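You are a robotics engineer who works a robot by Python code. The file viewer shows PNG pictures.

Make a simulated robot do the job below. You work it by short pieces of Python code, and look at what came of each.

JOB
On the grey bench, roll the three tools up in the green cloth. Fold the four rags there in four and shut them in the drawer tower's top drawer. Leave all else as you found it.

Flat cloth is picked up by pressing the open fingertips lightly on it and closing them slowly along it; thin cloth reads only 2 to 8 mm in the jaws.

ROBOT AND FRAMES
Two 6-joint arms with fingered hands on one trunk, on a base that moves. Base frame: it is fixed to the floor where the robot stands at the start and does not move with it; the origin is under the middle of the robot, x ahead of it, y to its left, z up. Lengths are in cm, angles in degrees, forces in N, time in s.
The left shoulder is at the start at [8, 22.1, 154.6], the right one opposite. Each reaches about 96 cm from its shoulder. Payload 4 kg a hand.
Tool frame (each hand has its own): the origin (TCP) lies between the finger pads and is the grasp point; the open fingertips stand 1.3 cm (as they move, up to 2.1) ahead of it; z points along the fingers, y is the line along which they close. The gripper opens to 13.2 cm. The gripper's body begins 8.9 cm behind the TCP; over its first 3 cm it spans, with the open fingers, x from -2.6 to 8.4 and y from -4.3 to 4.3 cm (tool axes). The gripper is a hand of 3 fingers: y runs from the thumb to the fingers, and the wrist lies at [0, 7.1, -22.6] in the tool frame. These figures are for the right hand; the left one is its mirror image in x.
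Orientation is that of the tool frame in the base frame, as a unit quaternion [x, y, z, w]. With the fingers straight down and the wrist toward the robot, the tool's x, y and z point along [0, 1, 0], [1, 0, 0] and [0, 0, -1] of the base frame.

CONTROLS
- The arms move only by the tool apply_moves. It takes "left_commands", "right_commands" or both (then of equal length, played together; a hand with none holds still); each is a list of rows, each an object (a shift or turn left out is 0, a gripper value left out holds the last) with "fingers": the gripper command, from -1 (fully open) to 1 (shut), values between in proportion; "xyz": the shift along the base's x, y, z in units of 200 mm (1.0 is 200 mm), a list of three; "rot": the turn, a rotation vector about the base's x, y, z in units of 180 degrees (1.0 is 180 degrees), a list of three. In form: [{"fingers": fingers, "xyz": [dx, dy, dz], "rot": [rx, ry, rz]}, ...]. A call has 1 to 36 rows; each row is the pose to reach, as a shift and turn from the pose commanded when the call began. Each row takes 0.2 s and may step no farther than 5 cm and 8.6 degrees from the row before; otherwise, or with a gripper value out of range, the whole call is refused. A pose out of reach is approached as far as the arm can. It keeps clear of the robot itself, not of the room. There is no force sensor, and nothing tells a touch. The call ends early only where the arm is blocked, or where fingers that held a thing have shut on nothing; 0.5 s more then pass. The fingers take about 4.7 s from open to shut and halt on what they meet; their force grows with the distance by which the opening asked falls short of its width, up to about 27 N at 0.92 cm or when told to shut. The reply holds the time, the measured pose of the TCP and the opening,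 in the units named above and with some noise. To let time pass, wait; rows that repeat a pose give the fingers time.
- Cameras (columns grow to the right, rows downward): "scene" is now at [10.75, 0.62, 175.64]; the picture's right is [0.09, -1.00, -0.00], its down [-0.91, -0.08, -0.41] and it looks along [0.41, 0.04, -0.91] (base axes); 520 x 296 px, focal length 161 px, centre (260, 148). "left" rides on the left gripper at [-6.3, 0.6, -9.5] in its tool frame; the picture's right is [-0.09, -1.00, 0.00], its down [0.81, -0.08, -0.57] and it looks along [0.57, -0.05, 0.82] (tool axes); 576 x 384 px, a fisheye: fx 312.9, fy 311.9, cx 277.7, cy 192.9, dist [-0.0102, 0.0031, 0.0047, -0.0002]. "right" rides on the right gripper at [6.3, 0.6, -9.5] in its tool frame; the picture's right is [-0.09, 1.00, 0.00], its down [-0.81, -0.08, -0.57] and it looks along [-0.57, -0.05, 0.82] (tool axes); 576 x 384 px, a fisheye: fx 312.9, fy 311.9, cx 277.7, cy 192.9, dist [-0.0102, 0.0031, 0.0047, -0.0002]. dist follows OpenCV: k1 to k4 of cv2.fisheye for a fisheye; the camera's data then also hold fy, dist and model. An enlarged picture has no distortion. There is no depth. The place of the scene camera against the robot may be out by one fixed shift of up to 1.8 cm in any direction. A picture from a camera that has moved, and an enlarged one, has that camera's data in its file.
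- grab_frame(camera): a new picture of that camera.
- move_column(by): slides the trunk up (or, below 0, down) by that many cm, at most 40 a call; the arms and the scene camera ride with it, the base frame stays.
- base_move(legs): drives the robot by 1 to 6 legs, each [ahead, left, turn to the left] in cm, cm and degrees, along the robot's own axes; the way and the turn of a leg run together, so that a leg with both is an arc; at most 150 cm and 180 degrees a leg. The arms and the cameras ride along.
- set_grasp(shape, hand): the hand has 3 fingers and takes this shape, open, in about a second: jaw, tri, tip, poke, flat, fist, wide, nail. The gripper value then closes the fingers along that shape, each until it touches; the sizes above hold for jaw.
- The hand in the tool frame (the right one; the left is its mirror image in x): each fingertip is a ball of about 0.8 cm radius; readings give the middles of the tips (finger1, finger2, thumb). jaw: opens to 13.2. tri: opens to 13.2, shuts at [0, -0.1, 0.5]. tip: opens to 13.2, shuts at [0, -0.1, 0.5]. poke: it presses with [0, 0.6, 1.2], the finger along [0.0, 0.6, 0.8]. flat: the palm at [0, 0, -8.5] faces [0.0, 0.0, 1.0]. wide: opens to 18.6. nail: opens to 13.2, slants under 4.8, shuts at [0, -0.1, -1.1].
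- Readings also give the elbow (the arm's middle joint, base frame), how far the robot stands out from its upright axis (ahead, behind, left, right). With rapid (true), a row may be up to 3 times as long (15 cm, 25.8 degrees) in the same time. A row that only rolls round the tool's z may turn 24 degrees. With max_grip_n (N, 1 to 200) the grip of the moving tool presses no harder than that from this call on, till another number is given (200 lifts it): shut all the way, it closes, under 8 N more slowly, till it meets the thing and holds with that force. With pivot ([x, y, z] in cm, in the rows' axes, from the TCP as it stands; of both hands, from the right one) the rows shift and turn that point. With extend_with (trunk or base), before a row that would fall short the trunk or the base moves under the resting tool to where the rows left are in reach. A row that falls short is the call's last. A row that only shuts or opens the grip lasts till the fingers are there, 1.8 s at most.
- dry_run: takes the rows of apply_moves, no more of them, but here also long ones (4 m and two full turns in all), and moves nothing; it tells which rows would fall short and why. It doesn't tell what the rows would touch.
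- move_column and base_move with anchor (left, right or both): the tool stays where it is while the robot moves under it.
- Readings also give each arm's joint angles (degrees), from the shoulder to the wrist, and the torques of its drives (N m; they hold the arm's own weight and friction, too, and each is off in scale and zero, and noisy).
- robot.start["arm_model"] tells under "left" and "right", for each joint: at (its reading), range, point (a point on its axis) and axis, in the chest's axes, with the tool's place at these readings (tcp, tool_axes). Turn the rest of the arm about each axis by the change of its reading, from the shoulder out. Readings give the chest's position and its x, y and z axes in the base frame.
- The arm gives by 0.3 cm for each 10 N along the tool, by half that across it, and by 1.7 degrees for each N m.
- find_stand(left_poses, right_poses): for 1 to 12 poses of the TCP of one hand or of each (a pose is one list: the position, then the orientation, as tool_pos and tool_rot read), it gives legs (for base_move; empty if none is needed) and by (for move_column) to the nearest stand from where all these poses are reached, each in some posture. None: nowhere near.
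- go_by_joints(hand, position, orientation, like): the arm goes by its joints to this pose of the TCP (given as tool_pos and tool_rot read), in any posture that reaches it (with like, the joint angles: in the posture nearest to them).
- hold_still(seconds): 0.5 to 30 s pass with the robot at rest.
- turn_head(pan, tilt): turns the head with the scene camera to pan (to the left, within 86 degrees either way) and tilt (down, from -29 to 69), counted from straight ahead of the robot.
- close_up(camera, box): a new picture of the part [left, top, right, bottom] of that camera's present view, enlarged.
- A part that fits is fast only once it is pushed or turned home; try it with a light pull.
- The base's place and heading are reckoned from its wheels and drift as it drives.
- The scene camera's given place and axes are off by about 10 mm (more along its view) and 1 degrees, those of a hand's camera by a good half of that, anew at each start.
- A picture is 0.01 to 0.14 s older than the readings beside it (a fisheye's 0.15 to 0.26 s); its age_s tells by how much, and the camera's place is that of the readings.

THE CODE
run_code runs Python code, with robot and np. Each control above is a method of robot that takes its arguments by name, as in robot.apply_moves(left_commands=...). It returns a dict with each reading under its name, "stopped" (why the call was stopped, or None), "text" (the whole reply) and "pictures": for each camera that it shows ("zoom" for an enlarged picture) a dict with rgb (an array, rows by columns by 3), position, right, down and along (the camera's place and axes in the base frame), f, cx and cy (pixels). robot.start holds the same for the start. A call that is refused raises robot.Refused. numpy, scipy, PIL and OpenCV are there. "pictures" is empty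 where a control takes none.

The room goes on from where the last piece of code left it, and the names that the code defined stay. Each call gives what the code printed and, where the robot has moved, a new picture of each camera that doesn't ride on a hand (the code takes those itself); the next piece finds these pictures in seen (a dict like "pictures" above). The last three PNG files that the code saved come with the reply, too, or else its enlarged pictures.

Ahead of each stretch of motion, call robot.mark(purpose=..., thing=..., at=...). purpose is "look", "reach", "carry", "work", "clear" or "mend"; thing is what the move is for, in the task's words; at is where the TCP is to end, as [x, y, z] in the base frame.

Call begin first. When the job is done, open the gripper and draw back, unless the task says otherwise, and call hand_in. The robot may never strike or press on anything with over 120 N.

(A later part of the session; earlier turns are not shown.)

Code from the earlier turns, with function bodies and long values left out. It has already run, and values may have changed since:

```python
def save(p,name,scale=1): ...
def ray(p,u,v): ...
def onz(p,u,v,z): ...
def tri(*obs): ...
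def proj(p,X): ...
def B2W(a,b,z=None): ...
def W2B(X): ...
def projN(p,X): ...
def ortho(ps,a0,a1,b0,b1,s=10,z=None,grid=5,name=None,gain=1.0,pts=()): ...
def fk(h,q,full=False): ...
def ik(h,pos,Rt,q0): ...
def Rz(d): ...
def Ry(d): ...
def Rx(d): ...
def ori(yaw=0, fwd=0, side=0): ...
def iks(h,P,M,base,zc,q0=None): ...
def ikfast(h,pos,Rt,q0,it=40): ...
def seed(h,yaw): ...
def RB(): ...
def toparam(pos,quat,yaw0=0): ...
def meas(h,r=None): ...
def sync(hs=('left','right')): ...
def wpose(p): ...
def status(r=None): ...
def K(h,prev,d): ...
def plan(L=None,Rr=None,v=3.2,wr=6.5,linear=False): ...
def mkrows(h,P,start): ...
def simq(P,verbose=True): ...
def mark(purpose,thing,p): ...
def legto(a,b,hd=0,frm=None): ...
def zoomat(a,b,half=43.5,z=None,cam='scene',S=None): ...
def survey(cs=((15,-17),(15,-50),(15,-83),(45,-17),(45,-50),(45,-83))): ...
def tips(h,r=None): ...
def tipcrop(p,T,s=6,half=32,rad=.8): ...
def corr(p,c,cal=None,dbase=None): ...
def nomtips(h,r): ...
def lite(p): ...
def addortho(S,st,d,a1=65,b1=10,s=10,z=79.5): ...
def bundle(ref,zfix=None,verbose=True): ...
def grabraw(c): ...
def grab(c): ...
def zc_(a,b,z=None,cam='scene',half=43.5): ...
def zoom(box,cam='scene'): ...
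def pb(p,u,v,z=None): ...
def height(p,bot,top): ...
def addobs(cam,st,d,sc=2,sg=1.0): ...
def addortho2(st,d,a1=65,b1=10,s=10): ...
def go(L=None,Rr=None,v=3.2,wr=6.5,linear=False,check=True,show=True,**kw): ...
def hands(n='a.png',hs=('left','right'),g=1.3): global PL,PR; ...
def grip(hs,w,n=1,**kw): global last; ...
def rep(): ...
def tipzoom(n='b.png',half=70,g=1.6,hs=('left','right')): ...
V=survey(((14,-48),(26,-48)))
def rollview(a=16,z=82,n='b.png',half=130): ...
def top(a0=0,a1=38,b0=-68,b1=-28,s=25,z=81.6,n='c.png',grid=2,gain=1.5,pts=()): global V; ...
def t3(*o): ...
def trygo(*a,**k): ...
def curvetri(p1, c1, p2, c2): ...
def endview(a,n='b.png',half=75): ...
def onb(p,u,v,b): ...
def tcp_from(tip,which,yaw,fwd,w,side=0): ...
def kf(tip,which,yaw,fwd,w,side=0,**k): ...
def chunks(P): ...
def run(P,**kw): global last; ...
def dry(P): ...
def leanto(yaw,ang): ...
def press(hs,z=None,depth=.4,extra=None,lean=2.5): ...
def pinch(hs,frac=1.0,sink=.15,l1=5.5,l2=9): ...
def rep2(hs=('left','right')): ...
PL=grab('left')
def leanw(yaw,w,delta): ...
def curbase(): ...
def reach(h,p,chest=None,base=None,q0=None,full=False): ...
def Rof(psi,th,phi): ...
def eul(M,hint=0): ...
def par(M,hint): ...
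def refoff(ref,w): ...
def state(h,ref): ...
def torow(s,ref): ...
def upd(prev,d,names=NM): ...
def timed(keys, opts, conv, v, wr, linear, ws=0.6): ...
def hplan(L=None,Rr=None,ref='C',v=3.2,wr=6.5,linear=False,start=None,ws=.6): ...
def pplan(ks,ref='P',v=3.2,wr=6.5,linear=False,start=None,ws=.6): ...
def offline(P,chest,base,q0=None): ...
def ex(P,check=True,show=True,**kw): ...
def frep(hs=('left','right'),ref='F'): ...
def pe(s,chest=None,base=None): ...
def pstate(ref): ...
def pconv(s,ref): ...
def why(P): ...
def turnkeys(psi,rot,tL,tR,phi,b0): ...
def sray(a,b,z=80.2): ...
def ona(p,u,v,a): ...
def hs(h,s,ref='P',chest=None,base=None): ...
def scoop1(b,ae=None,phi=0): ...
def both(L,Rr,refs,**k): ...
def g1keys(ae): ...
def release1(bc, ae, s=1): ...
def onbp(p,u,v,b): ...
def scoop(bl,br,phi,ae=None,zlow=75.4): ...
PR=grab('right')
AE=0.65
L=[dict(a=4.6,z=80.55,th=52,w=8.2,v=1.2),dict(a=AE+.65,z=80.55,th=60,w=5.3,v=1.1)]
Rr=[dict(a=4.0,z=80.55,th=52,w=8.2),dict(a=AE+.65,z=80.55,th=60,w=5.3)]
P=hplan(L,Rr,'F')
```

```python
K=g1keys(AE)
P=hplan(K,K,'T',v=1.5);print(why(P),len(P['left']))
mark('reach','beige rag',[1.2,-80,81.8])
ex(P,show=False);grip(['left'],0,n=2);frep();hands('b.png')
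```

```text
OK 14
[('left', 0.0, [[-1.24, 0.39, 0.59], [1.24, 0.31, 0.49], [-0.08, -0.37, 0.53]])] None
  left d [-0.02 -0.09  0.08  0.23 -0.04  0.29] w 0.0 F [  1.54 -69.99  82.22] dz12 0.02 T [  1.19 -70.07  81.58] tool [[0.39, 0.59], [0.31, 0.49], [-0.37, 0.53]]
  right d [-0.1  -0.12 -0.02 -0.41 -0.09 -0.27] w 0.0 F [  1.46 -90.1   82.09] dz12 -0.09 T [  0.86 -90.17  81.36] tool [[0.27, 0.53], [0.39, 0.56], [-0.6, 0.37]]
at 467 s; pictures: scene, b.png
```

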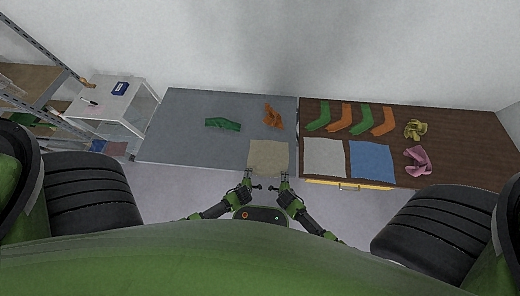

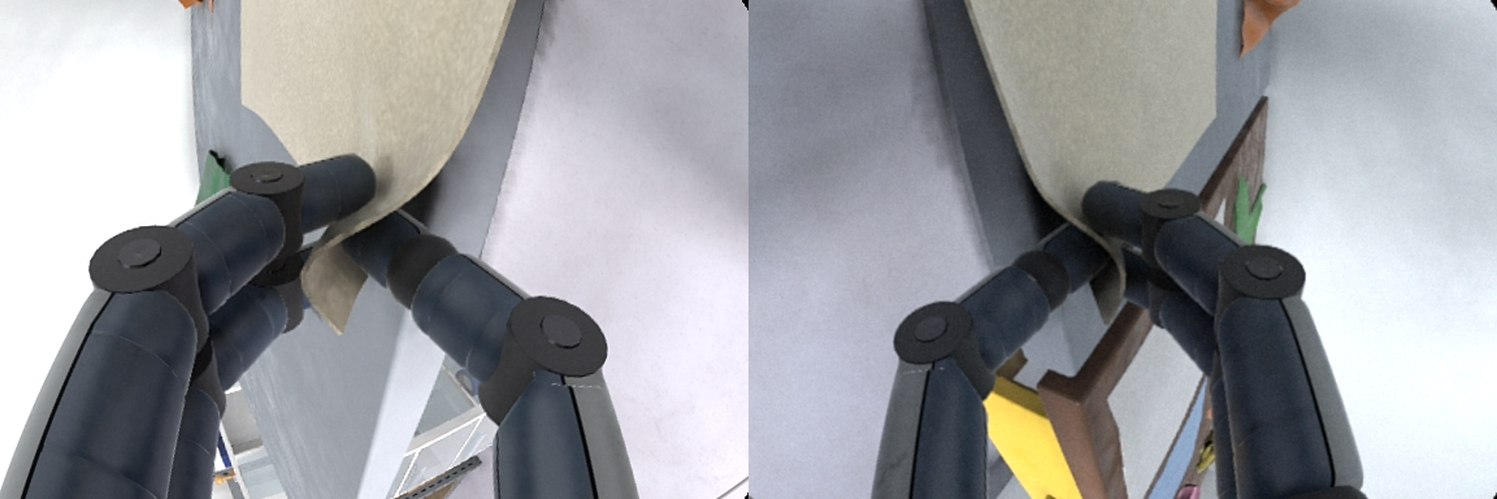

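```python
print(pstate('P'))
b0=-71.1
ks=[dict(a=2.0,z=85,d=19.8,v=1.4),dict(a=5.5,b=-79.5,z=96,th=62,v=2.4)]
P=pplan(ks);print(why(P))
mark('work','beige rag',[10.3,b0,104.7])
ex(P,show=False);frep();hands('b.png')
ks=[dict(a=7.5,b=-79,z=101),dict(a=10.5,b=b0-6,z=104.7,psi=-12,th=64),dict(a=14.5,b=b0,psi=-45,th=59,tw=8),dict(a=13.5,b=b0+2,psi=-67,th=47,tw=30),dict(a=10.3,b=b0,psi=-90,th=42,tw=35)]
Q=pplan(ks);print(why(Q));simq(Q)
```

```text
[  1.32 -79.95  81.87   0.    62.     0.     0.    20.1    0.     0.
   0.  ]
OK
  left d [-0.   -0.18  0.09  0.23 -0.04  0.29] w 0.0 F [  5.74 -69.78  96.36] dz12 0.02 T [  5.39 -69.86  95.72] tool [[0.39, 0.59], [0.31, 0.49], [-0.37, 0.53]]
  right d [-0.01 -0.1  -0.   -0.29  0.07 -0.12] w 0.0 F [  5.73 -89.48  96.25] dz12 -0.09 T [  5.14 -89.55  95.51] tool [[0.27, 0.53], [0.39, 0.56], [-0.6, 0.37]]
OK
left rows 20 ik err 0.00 min [ -36.  -25.   88.  -13. -105.  -87.] max [  9.  17. 126.  22. -77.  37.] end [   2.   17.   88.   20. -105.  -87.]
right rows 20 ik err 0.00 min [ -53.  -27.  101.  -22. -114.   33.] max [-33.  14. 125.  11. -76. 143.] end [ -49.   12.  106.   11. -105.  143.]
at 470 s; pictures: scene, b.png
```

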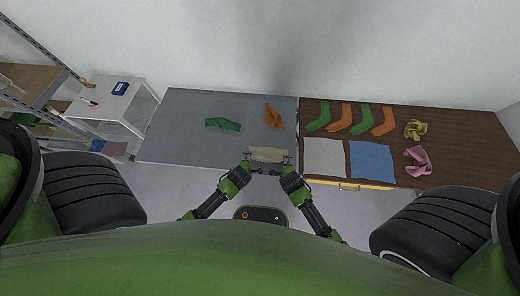

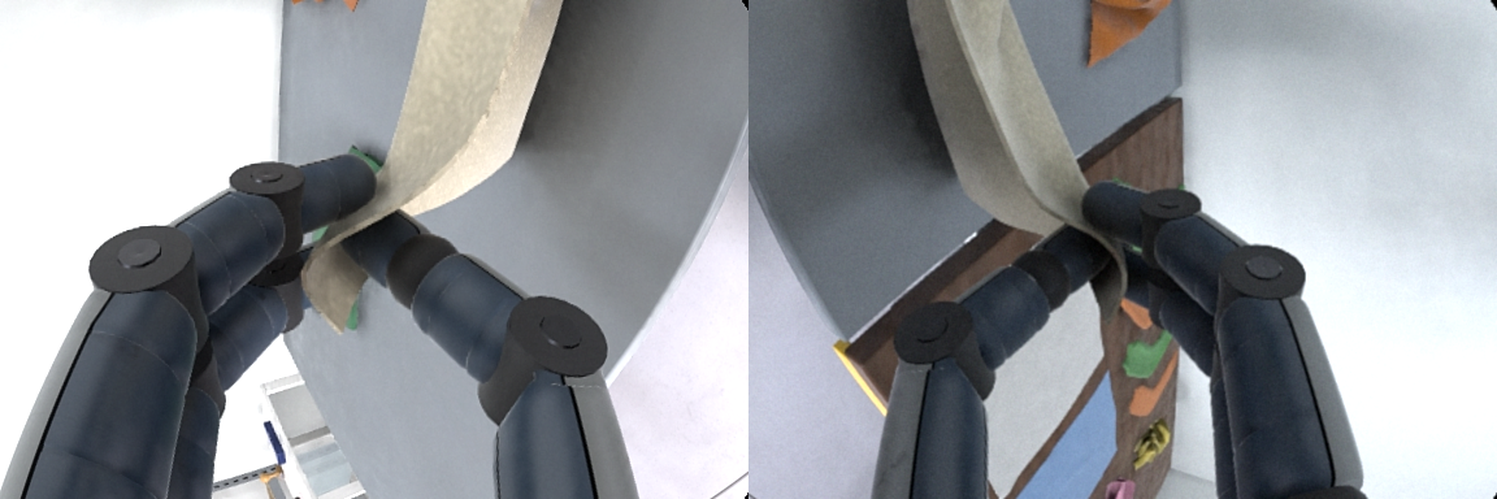

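```python
ex(Q,show=False);frep();hands('b.png');top(-10,36,-100,-55,z=81,n='a.png',s=25)
```

```text
left d [ 0.02 -0.19  0.05  0.2  -0.04 -0.19] w 0.0 F [ 20.23 -71.51 104.98] dz12 -0.03 T [ 20.25 -71.16 104.61] tool [[0.31, 0.56], [0.31, 0.49], [-0.19, 0.41]]
  right d [ 0.04 -0.13 -0.03 -0.02 -0.1  -0.27] w 0.0 F [  0.49 -71.54 104.73] dz12 -0.14 T [  0.48 -70.8  104.61] tool [[0.37, 0.63], [0.24, 0.42], [-0.41, 0.33]]
at 477 s; pictures: scene, b.png, a.png
```

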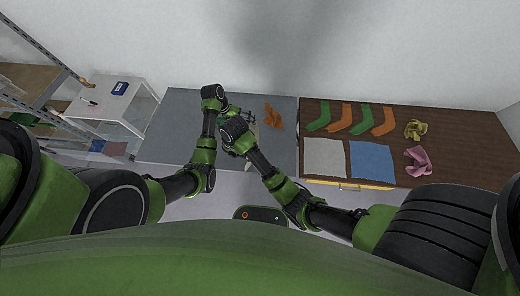

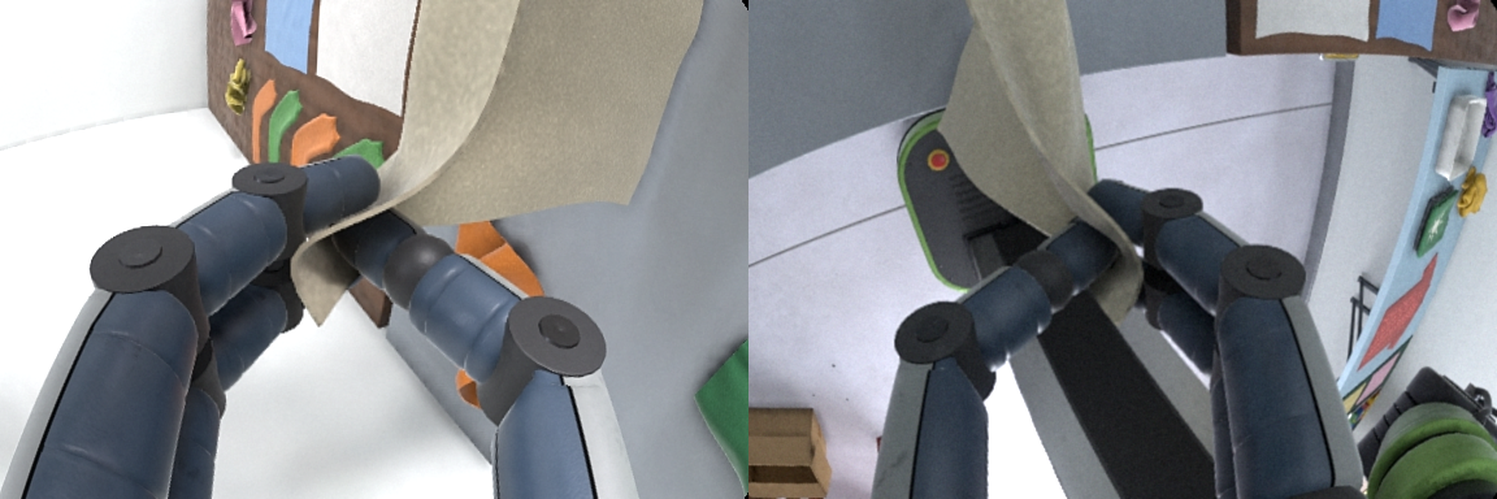

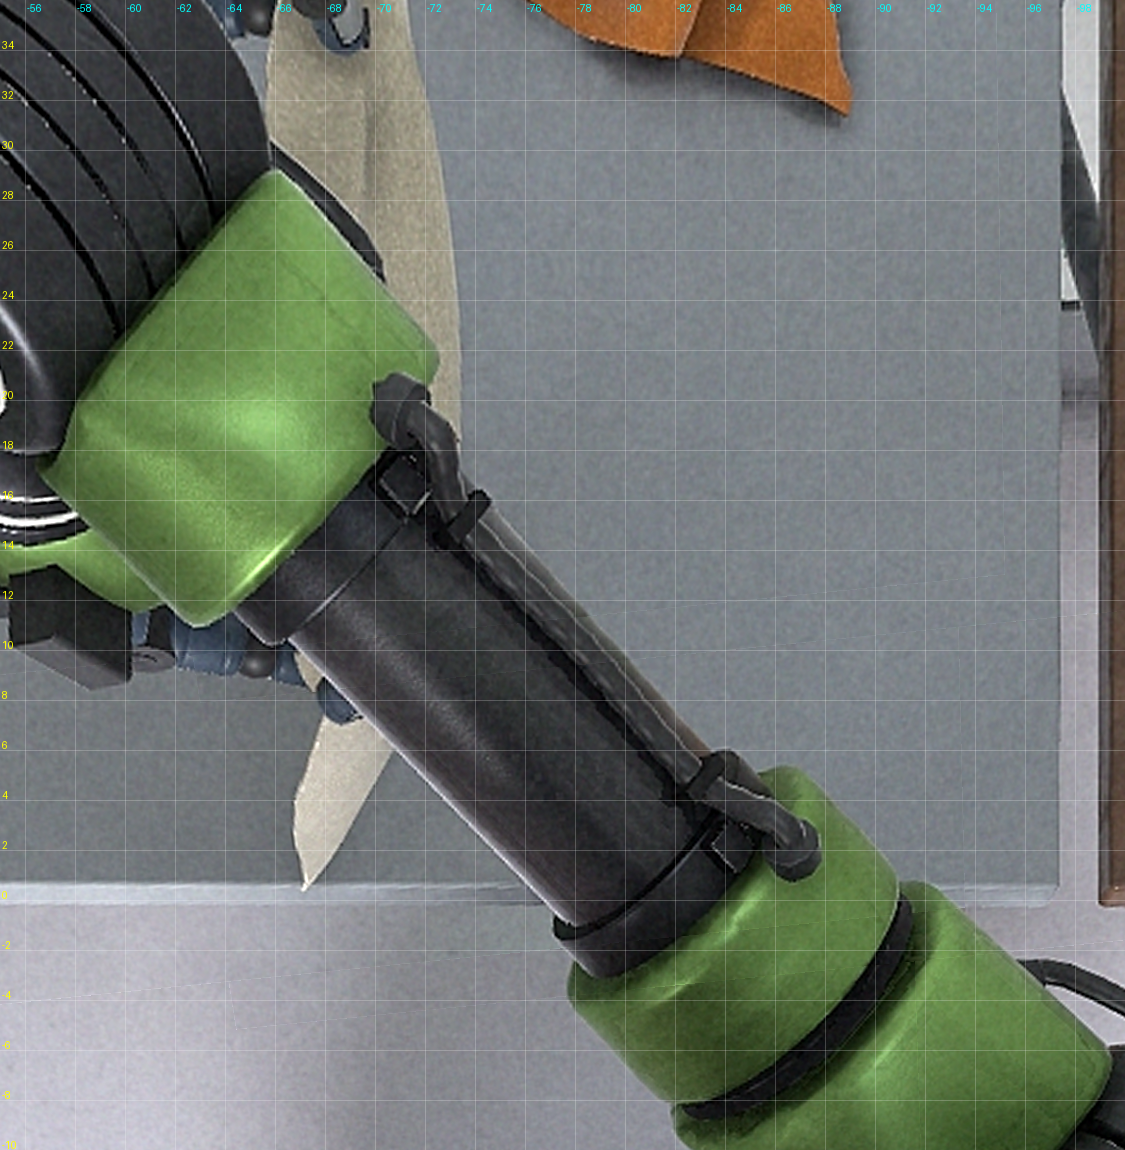

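```python
Z=zc_(2,-68,84,half=16);save(np.clip(Z['rgb']*1.3,0,255),'a.png',2)
save(np.clip(PL['rgb']*1.2,0,255),'b.png',2);save(np.clip(PR['rgb']*1.4,0,255),'c.png',2)
for z in (81,82,83,84): print(z,pb(PL,629/1.3,204/1.3,z).round(1),pb(PR,(938-749)/1.3,112/1.3,z).round(1))
```

```text
81 [ 24.2 -72.6  81. ] [  1.  -67.2  81. ]
82 [ 23.8 -72.3  82. ] [  1.2 -67.2  82. ]
83 [ 23.5 -72.   83. ] [  1.4 -67.2  83. ]
84 [ 23.2 -71.7  84. ] [  1.6 -67.2  84. ]
at 477 s; pictures: a.png, b.png, c.png
```

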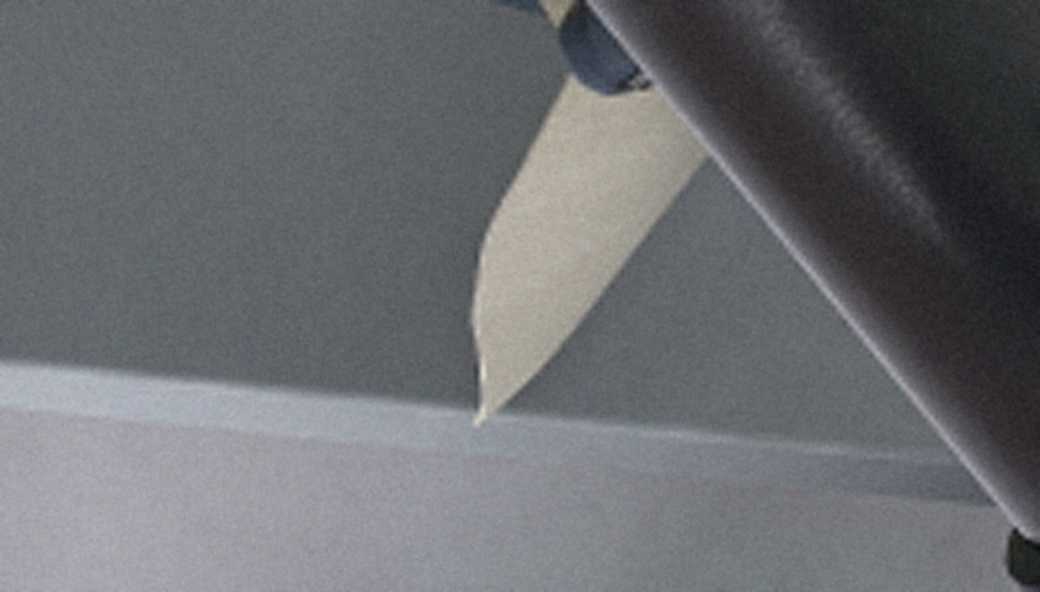

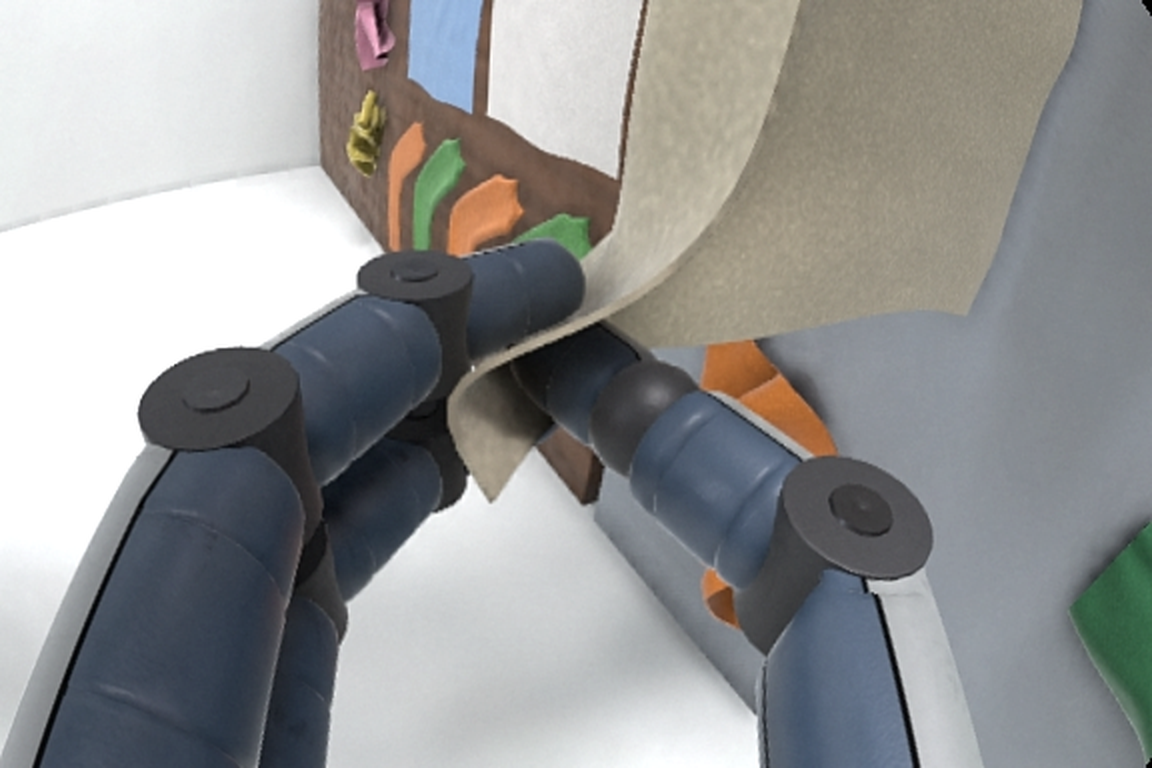

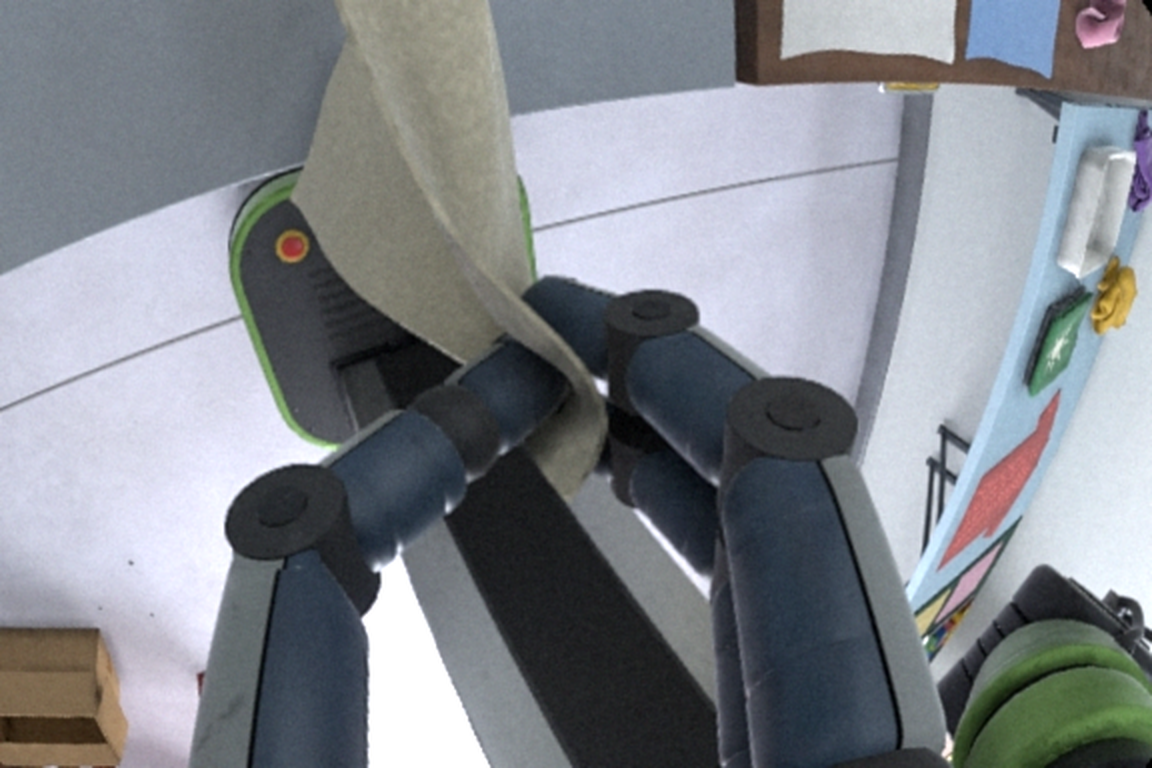

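```python
print(t3((Z,476/2,425/2),(PR,290/2,200/2)))
for z in (81,82,83,84): print(z,pb(PL,968/2,315/2,z).round(1),pb(PR,290/2,200/2,z).round(1),pb(PR,350/2,35/2,z).round(1))
print(pstate('P'))
```

```text
(array([ -0.09, -67.04,  82.4 ]), [0.27, 0.27])
81 [ 24.2 -72.6  81. ] [ -0.5 -66.8  81. ] [  7.4 -71.6  81. ]
82 [ 23.9 -72.3  82. ] [ -0.2 -66.8  82. ] [  7.4 -71.5  82. ]
83 [ 23.5 -72.   83. ] [ -0.  -66.8  83. ] [  7.4 -71.3  83. ]
84 [ 23.2 -71.7  84. ] [  0.2 -66.8  84. ] [  7.4 -71.2  84. ]
[ 10.3 -71.1 104.7 -90.   42.    0.    0.   19.8  -0.    0.   35. ]
at 477 s; pictures: none, as the robot has not moved
```

```python
ks=[dict(a=AE+8.1,b=b0-1.6,z=103.4,tilt=-.3,v=1.5),dict(b=b0-5,z=101.2,v=1.8),dict(a=AE+8.6,b=b0-15.7,z=91.5,th=38,tw=25,tilt=0,v=2.2)]
P=pplan(ks);print(why(P))
mark('work','beige rag',[AE+8.6,b0-15.7,91.5])
ex(P,show=False);frep();hands('b.png');top(-10,30,-100,-60,z=80.3,n='a.png',s=28)
```

```text
OK
  left d [-0.06 -0.24  0.04 -0.15 -0.01 -0.21] w 0.0 F [ 19.09 -87.3   91.77] dz12 -0.11 T [ 19.12 -86.89  91.42] tool [[0.31, 0.56], [0.37, 0.46], [-0.19, 0.41]]
  right d [ 0.   -0.19 -0.02 -0.06  0.13 -0.01] w 0.0 F [ -0.59 -87.3   91.55] dz12 -0.13 T [ -0.6  -86.57  91.42] tool [[0.37, 0.63], [0.24, 0.42], [-0.41, 0.33]]
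at 481 s; pictures: scene, b.png, a.png
```

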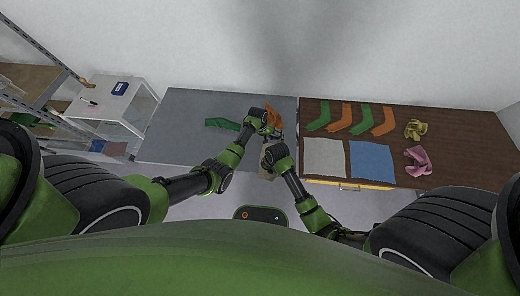

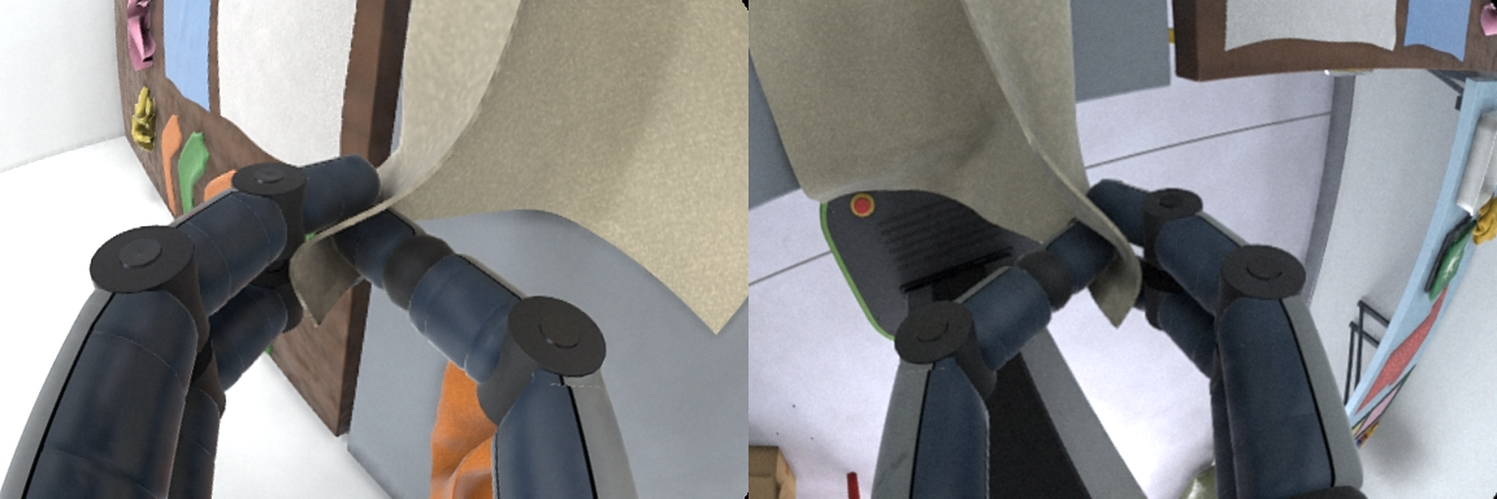

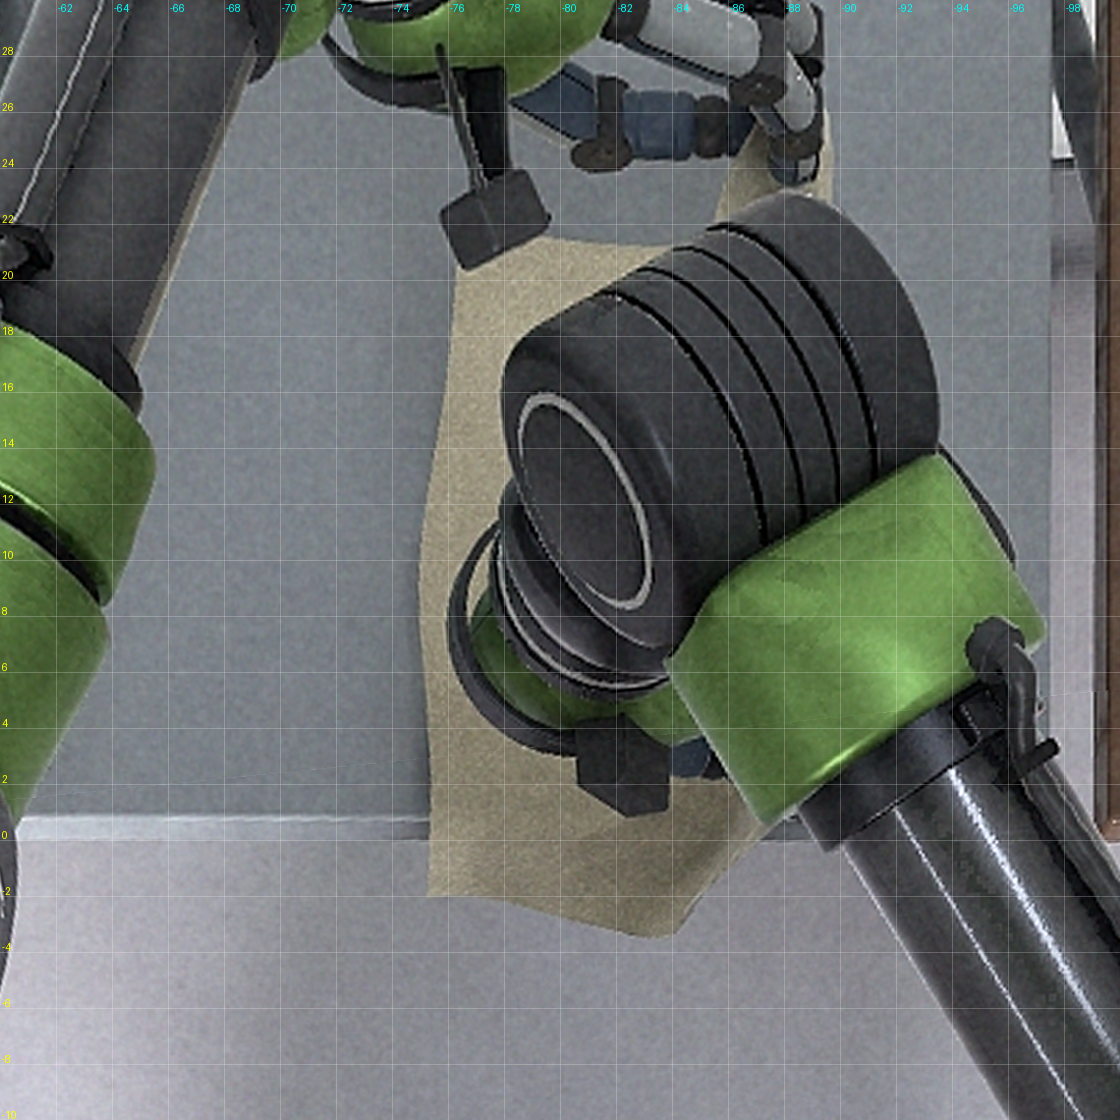

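```python
ks=[dict(a=9.1,b=-84.6,z=89.2,th=36,tw=21,v=1.8),dict(b=-81,z=85.0,rot=-1.5,v=1.6),dict(a=9.05,b=-78.6,z=82.0,th=33,tw=14,rot=-2.5,v=1.2)]
P=pplan(ks);print(why(P))
mark('work','beige rag',[9.05,-78.6,82])
ex(P,show=False);frep();hands('b.png');top(-10,30,-100,-60,z=80.5,n='a.png',s=28)
```

```text
OK
  left d [ 0.05 -0.1   0.06 -0.07 -0.07  0.01] w 0.0 F [ 19.   -79.43  82.18] dz12 -0.21 T [ 19.02 -78.96  81.96] tool [[0.25, 0.63], [0.37, 0.46], [-0.19, 0.41]]
  right d [-0.02 -0.06  0.01 -0.03  0.08  0.14] w 0.0 F [ -0.81 -78.53  82.07] dz12 -0.13 T [ -0.82 -77.81  81.93] tool [[0.37, 0.63], [0.24, 0.42], [-0.41, 0.33]]
at 484 s; pictures: scene, b.png, a.png
```

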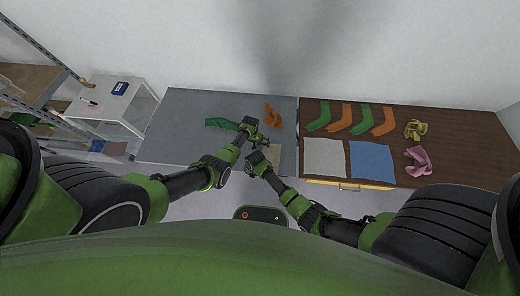

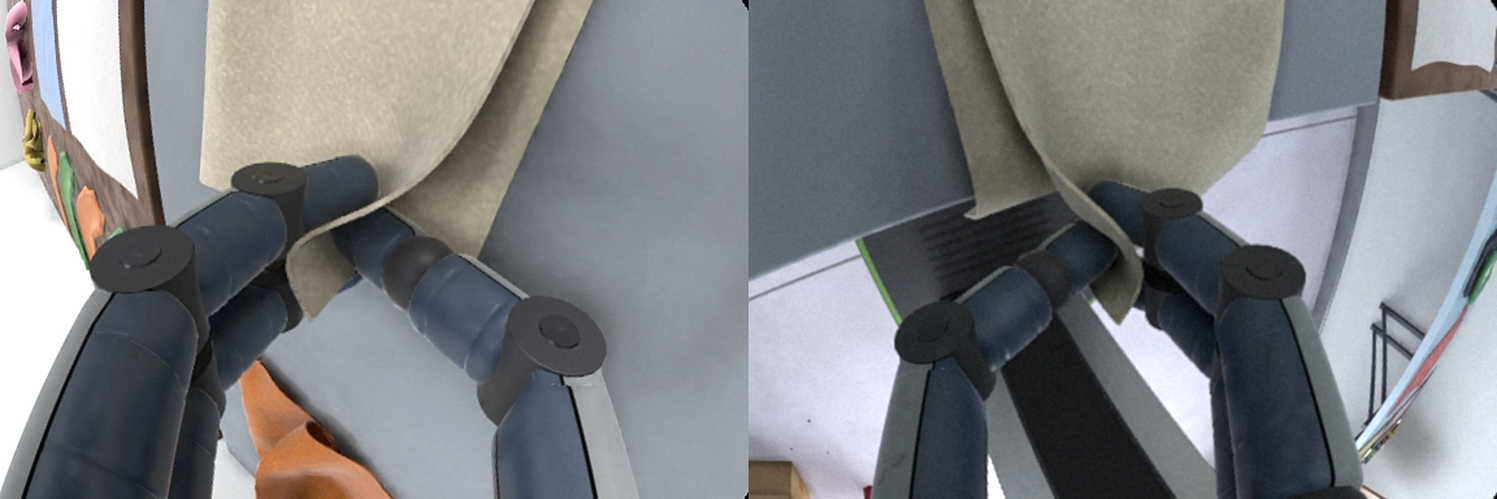

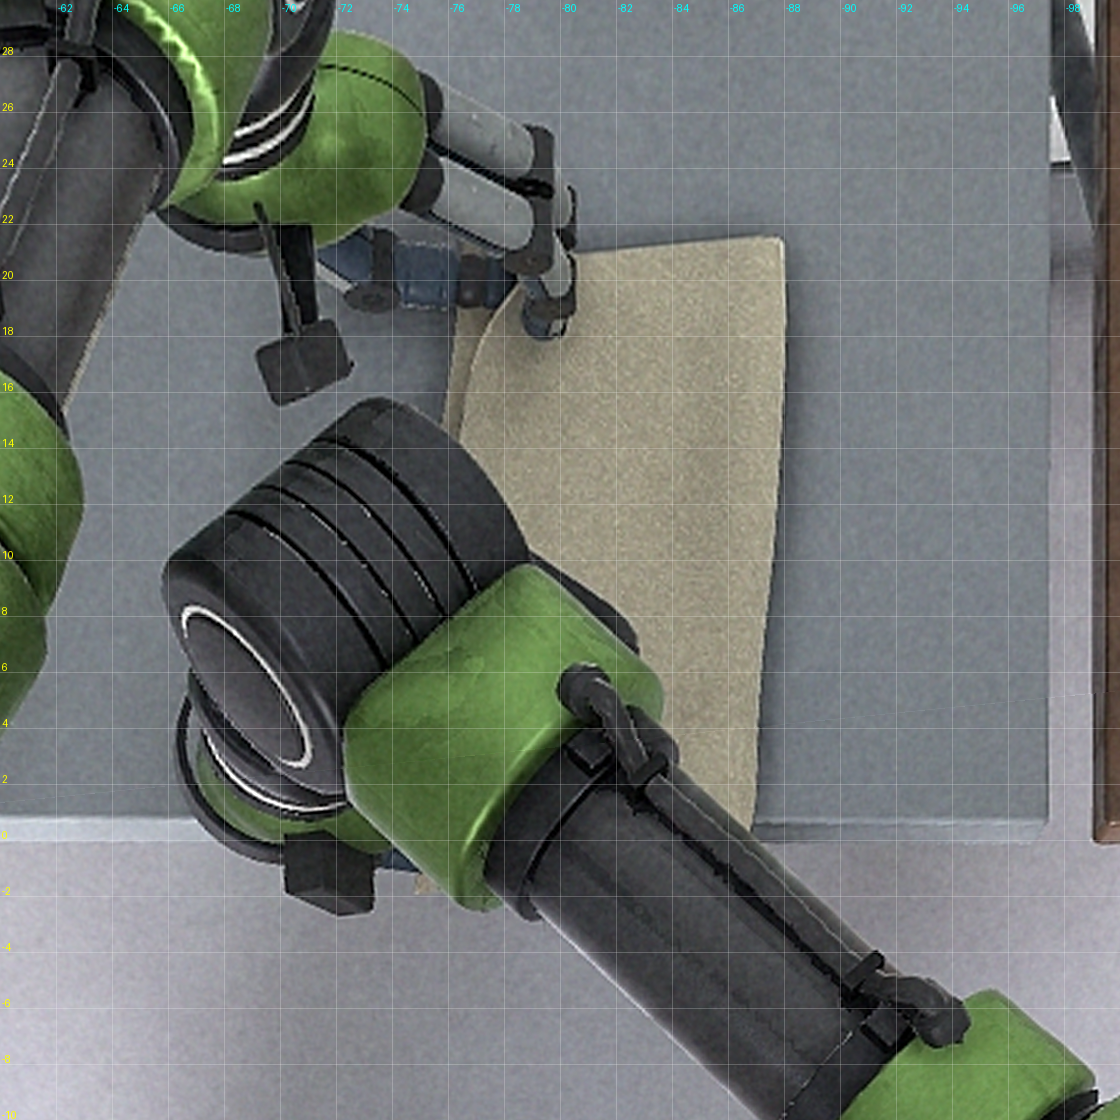

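```python
bc=-81.0
L,Rr=release1(bc,AE,1)
L[0]['db']=.3;Rr[0]['db']=.3
P=hplan(L,Rr,'T');print(why(P));simq(P)
mark('clear','beige rag',[AE-5,bc,85])
ex(P,show=False);frep();hands('b.png');top(-10,30,-100,-60,z=80.5,n='a.png',s=28)
```

```text
OK
left rows 31 ik err 0.01 min [-30. -34.  51.  -0. -95. -80.] max [ -4.  22. 112.  19. -46.  -3.] end [-30. -34. 104.  16. -46.  -3.]
right rows 31 ik err 0.02 min [-59. -38.  79. -11. -89. -26.] max [-10.   3. 113.  25. -48. 138.] end [-10. -36. 104.  25. -52. -26.]
  left d [-0.01 -0.13  0.06 -0.12 -0.16 -0.19] w 5.88 F [ -0.81 -74.94  90.62] dz12 0.61 T [ -4.67 -74.86  84.07] tool [[3.7, 0.48], [3.71, 0.51], [-3.9, 0.4]]
  right d [-0.02  0.03 -0.05 -0.12  0.21  0.04] w 5.95 F [ -0.76 -87.16  90.5 ] dz12 0.64 T [ -4.67 -87.16  83.93] tool [[3.76, 0.53], [3.69, 0.49], [-3.92, 0.4]]
at 491 s; pictures: scene, b.png, a.png
```

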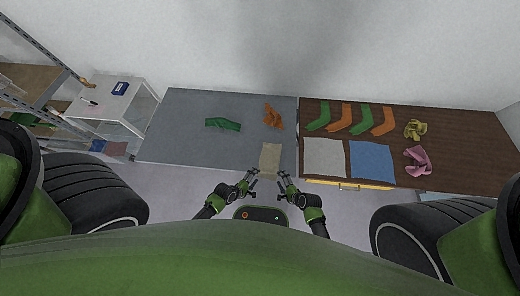

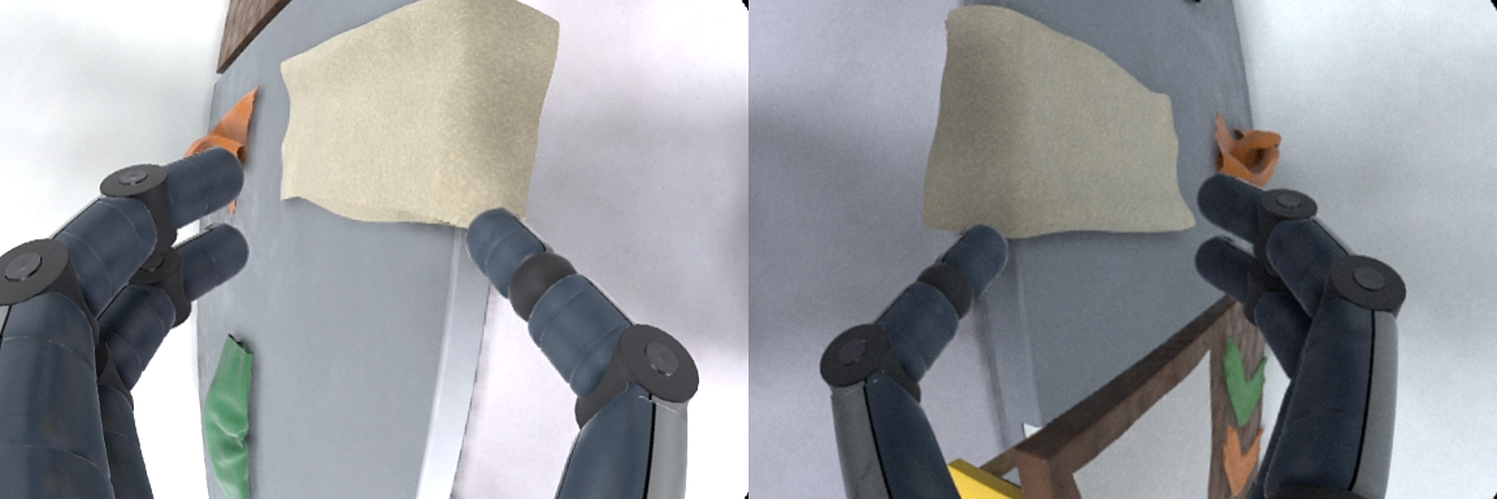

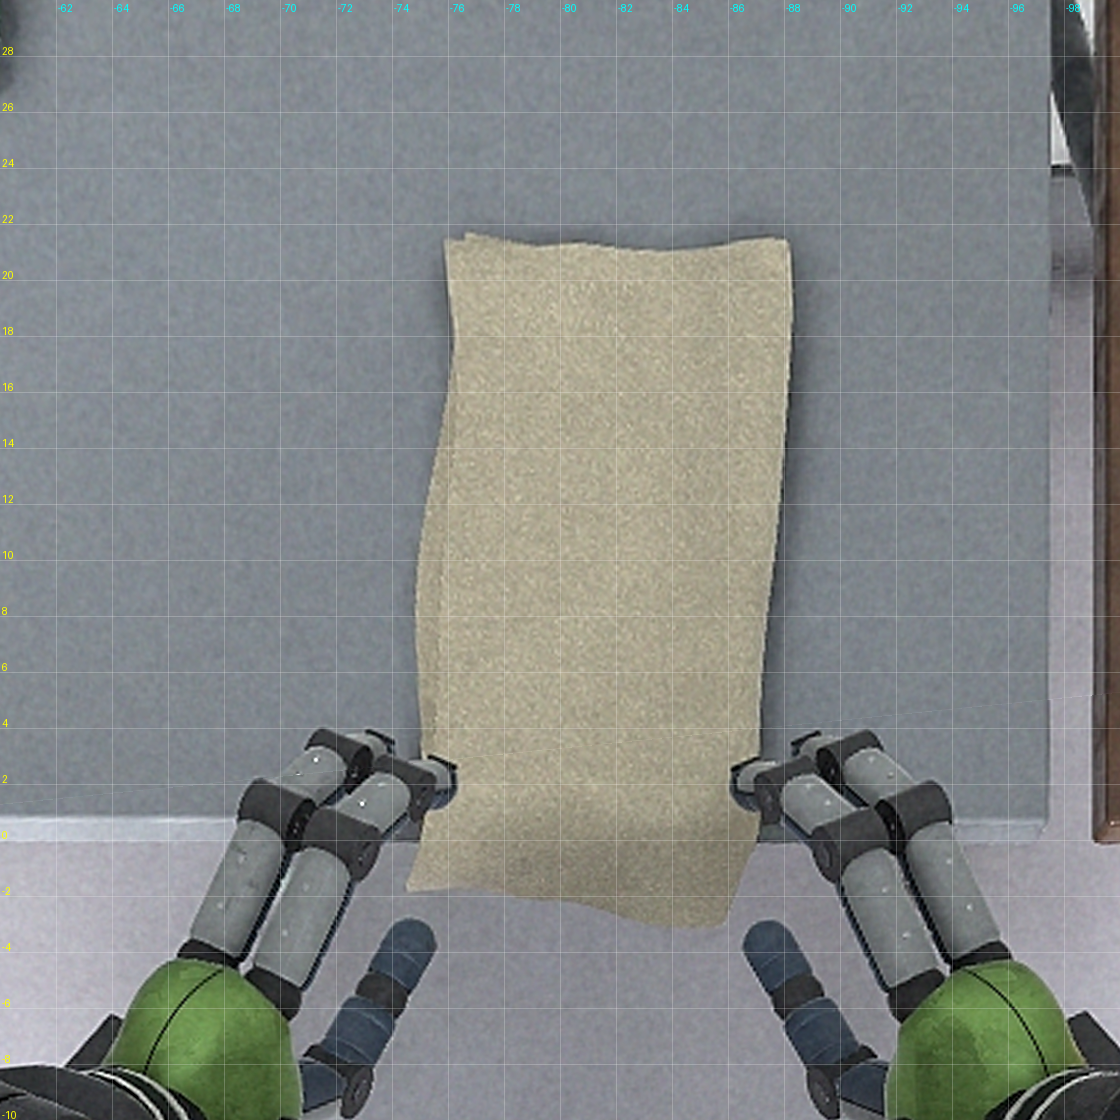

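```python
S=V[0];C=W2B(S['position'])
def tri_or(ap,zo,p,u,v):
    # apparent ortho point (a,b) at height zo, and a hand-camera pixel
    A=np.array([ap[0],ap[1],zo]);d1=(A-C)/np.linalg.norm(A-C)
    o2=W2B(p['position']);d2=pb(p,u,v,60)-o2;d2/=np.linalg.norm(d2)
    t=np.linalg.lstsq(np.c_[d1,-d2],o2-C,rcond=None)[0];X1=C+t[0]*d1;X2=o2+t[1]*d2
    return ((X1+X2)/2).round(1),round(float(np.linalg.norm(X1-X2)),2)
print(tri_or((-2.9,-85.9),80.5,PL,558/1.3,22/1.3),tri_or((-2.9,-85.9),80.5,PR,(926-749)/1.3,228/1.3))
print(tri_or((-1.8,-74.5),80.5,PR,(947-749)/1.3,12/1.3),tri_or((-1.8,-74.5),80.5,PL,527/1.3,217/1.3))
Z=zc_(-1,-80.5,80,half=16);save(np.clip(Z['rgb']*1.2,0,255),'a.png',2.4)
```

```text
(array([ -1.7, -86.2,  75.8]), 0.05) (array([ -1.7, -86.1,  75.8]), 0.26)
(array([ -1.1, -74.3,  77.4]), 0.19) (array([ -1.4, -75.1,  78.2]), 1.46)
at 491 s; pictures: a.png
```

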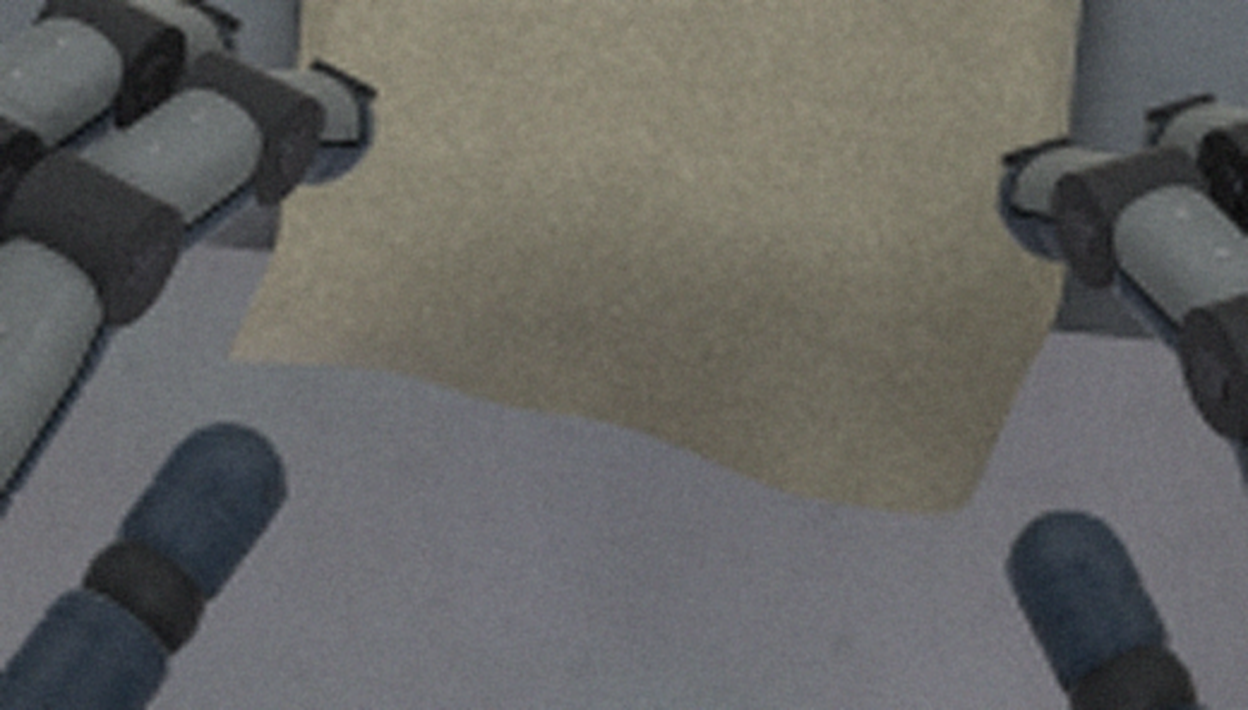

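```python
L,_=scoop(-76.9,-84.6,29,zlow=75.2);_,Rr=scoop(-76.9,-84.6,29,zlow=74.1)
Rr[2]['z']=75.6;Rr[3]['z']=76.9
for k in (Rr[4],Rr[5],Rr[6],Rr[7]): k['a']-=.3
P=hplan(L,Rr,'T',v=1.6);print(why(P),len(P['left']))
mark('reach','beige rag',[0,-80.7,81.3])
ex(P,show=False);frep();hands('b.png');top(-10,30,-100,-60,z=80.5,n='a.png',s=28)
```

```text
OK 23
  left d [ 0.05 -0.13  0.02  0.4  -0.23  0.22] w 0.82 F [  0.24 -76.96  82.03] dz12 0.88 T [ -0.53 -76.82  81.08] tool [[0.87, 0.23], [0.57, 0.37], [-0.49, 0.03]]
  right d [ 0.07  0.03  0.01 -0.07  0.07  0.1 ] w 0.72 F [ -0.03 -84.64  82.09] dz12 0.40 T [ -0.83 -84.72  80.95] tool [[0.68, 0.25], [0.88, 0.3], [-0.6, 0.09]]
at 497 s; pictures: scene, b.png, a.png
```

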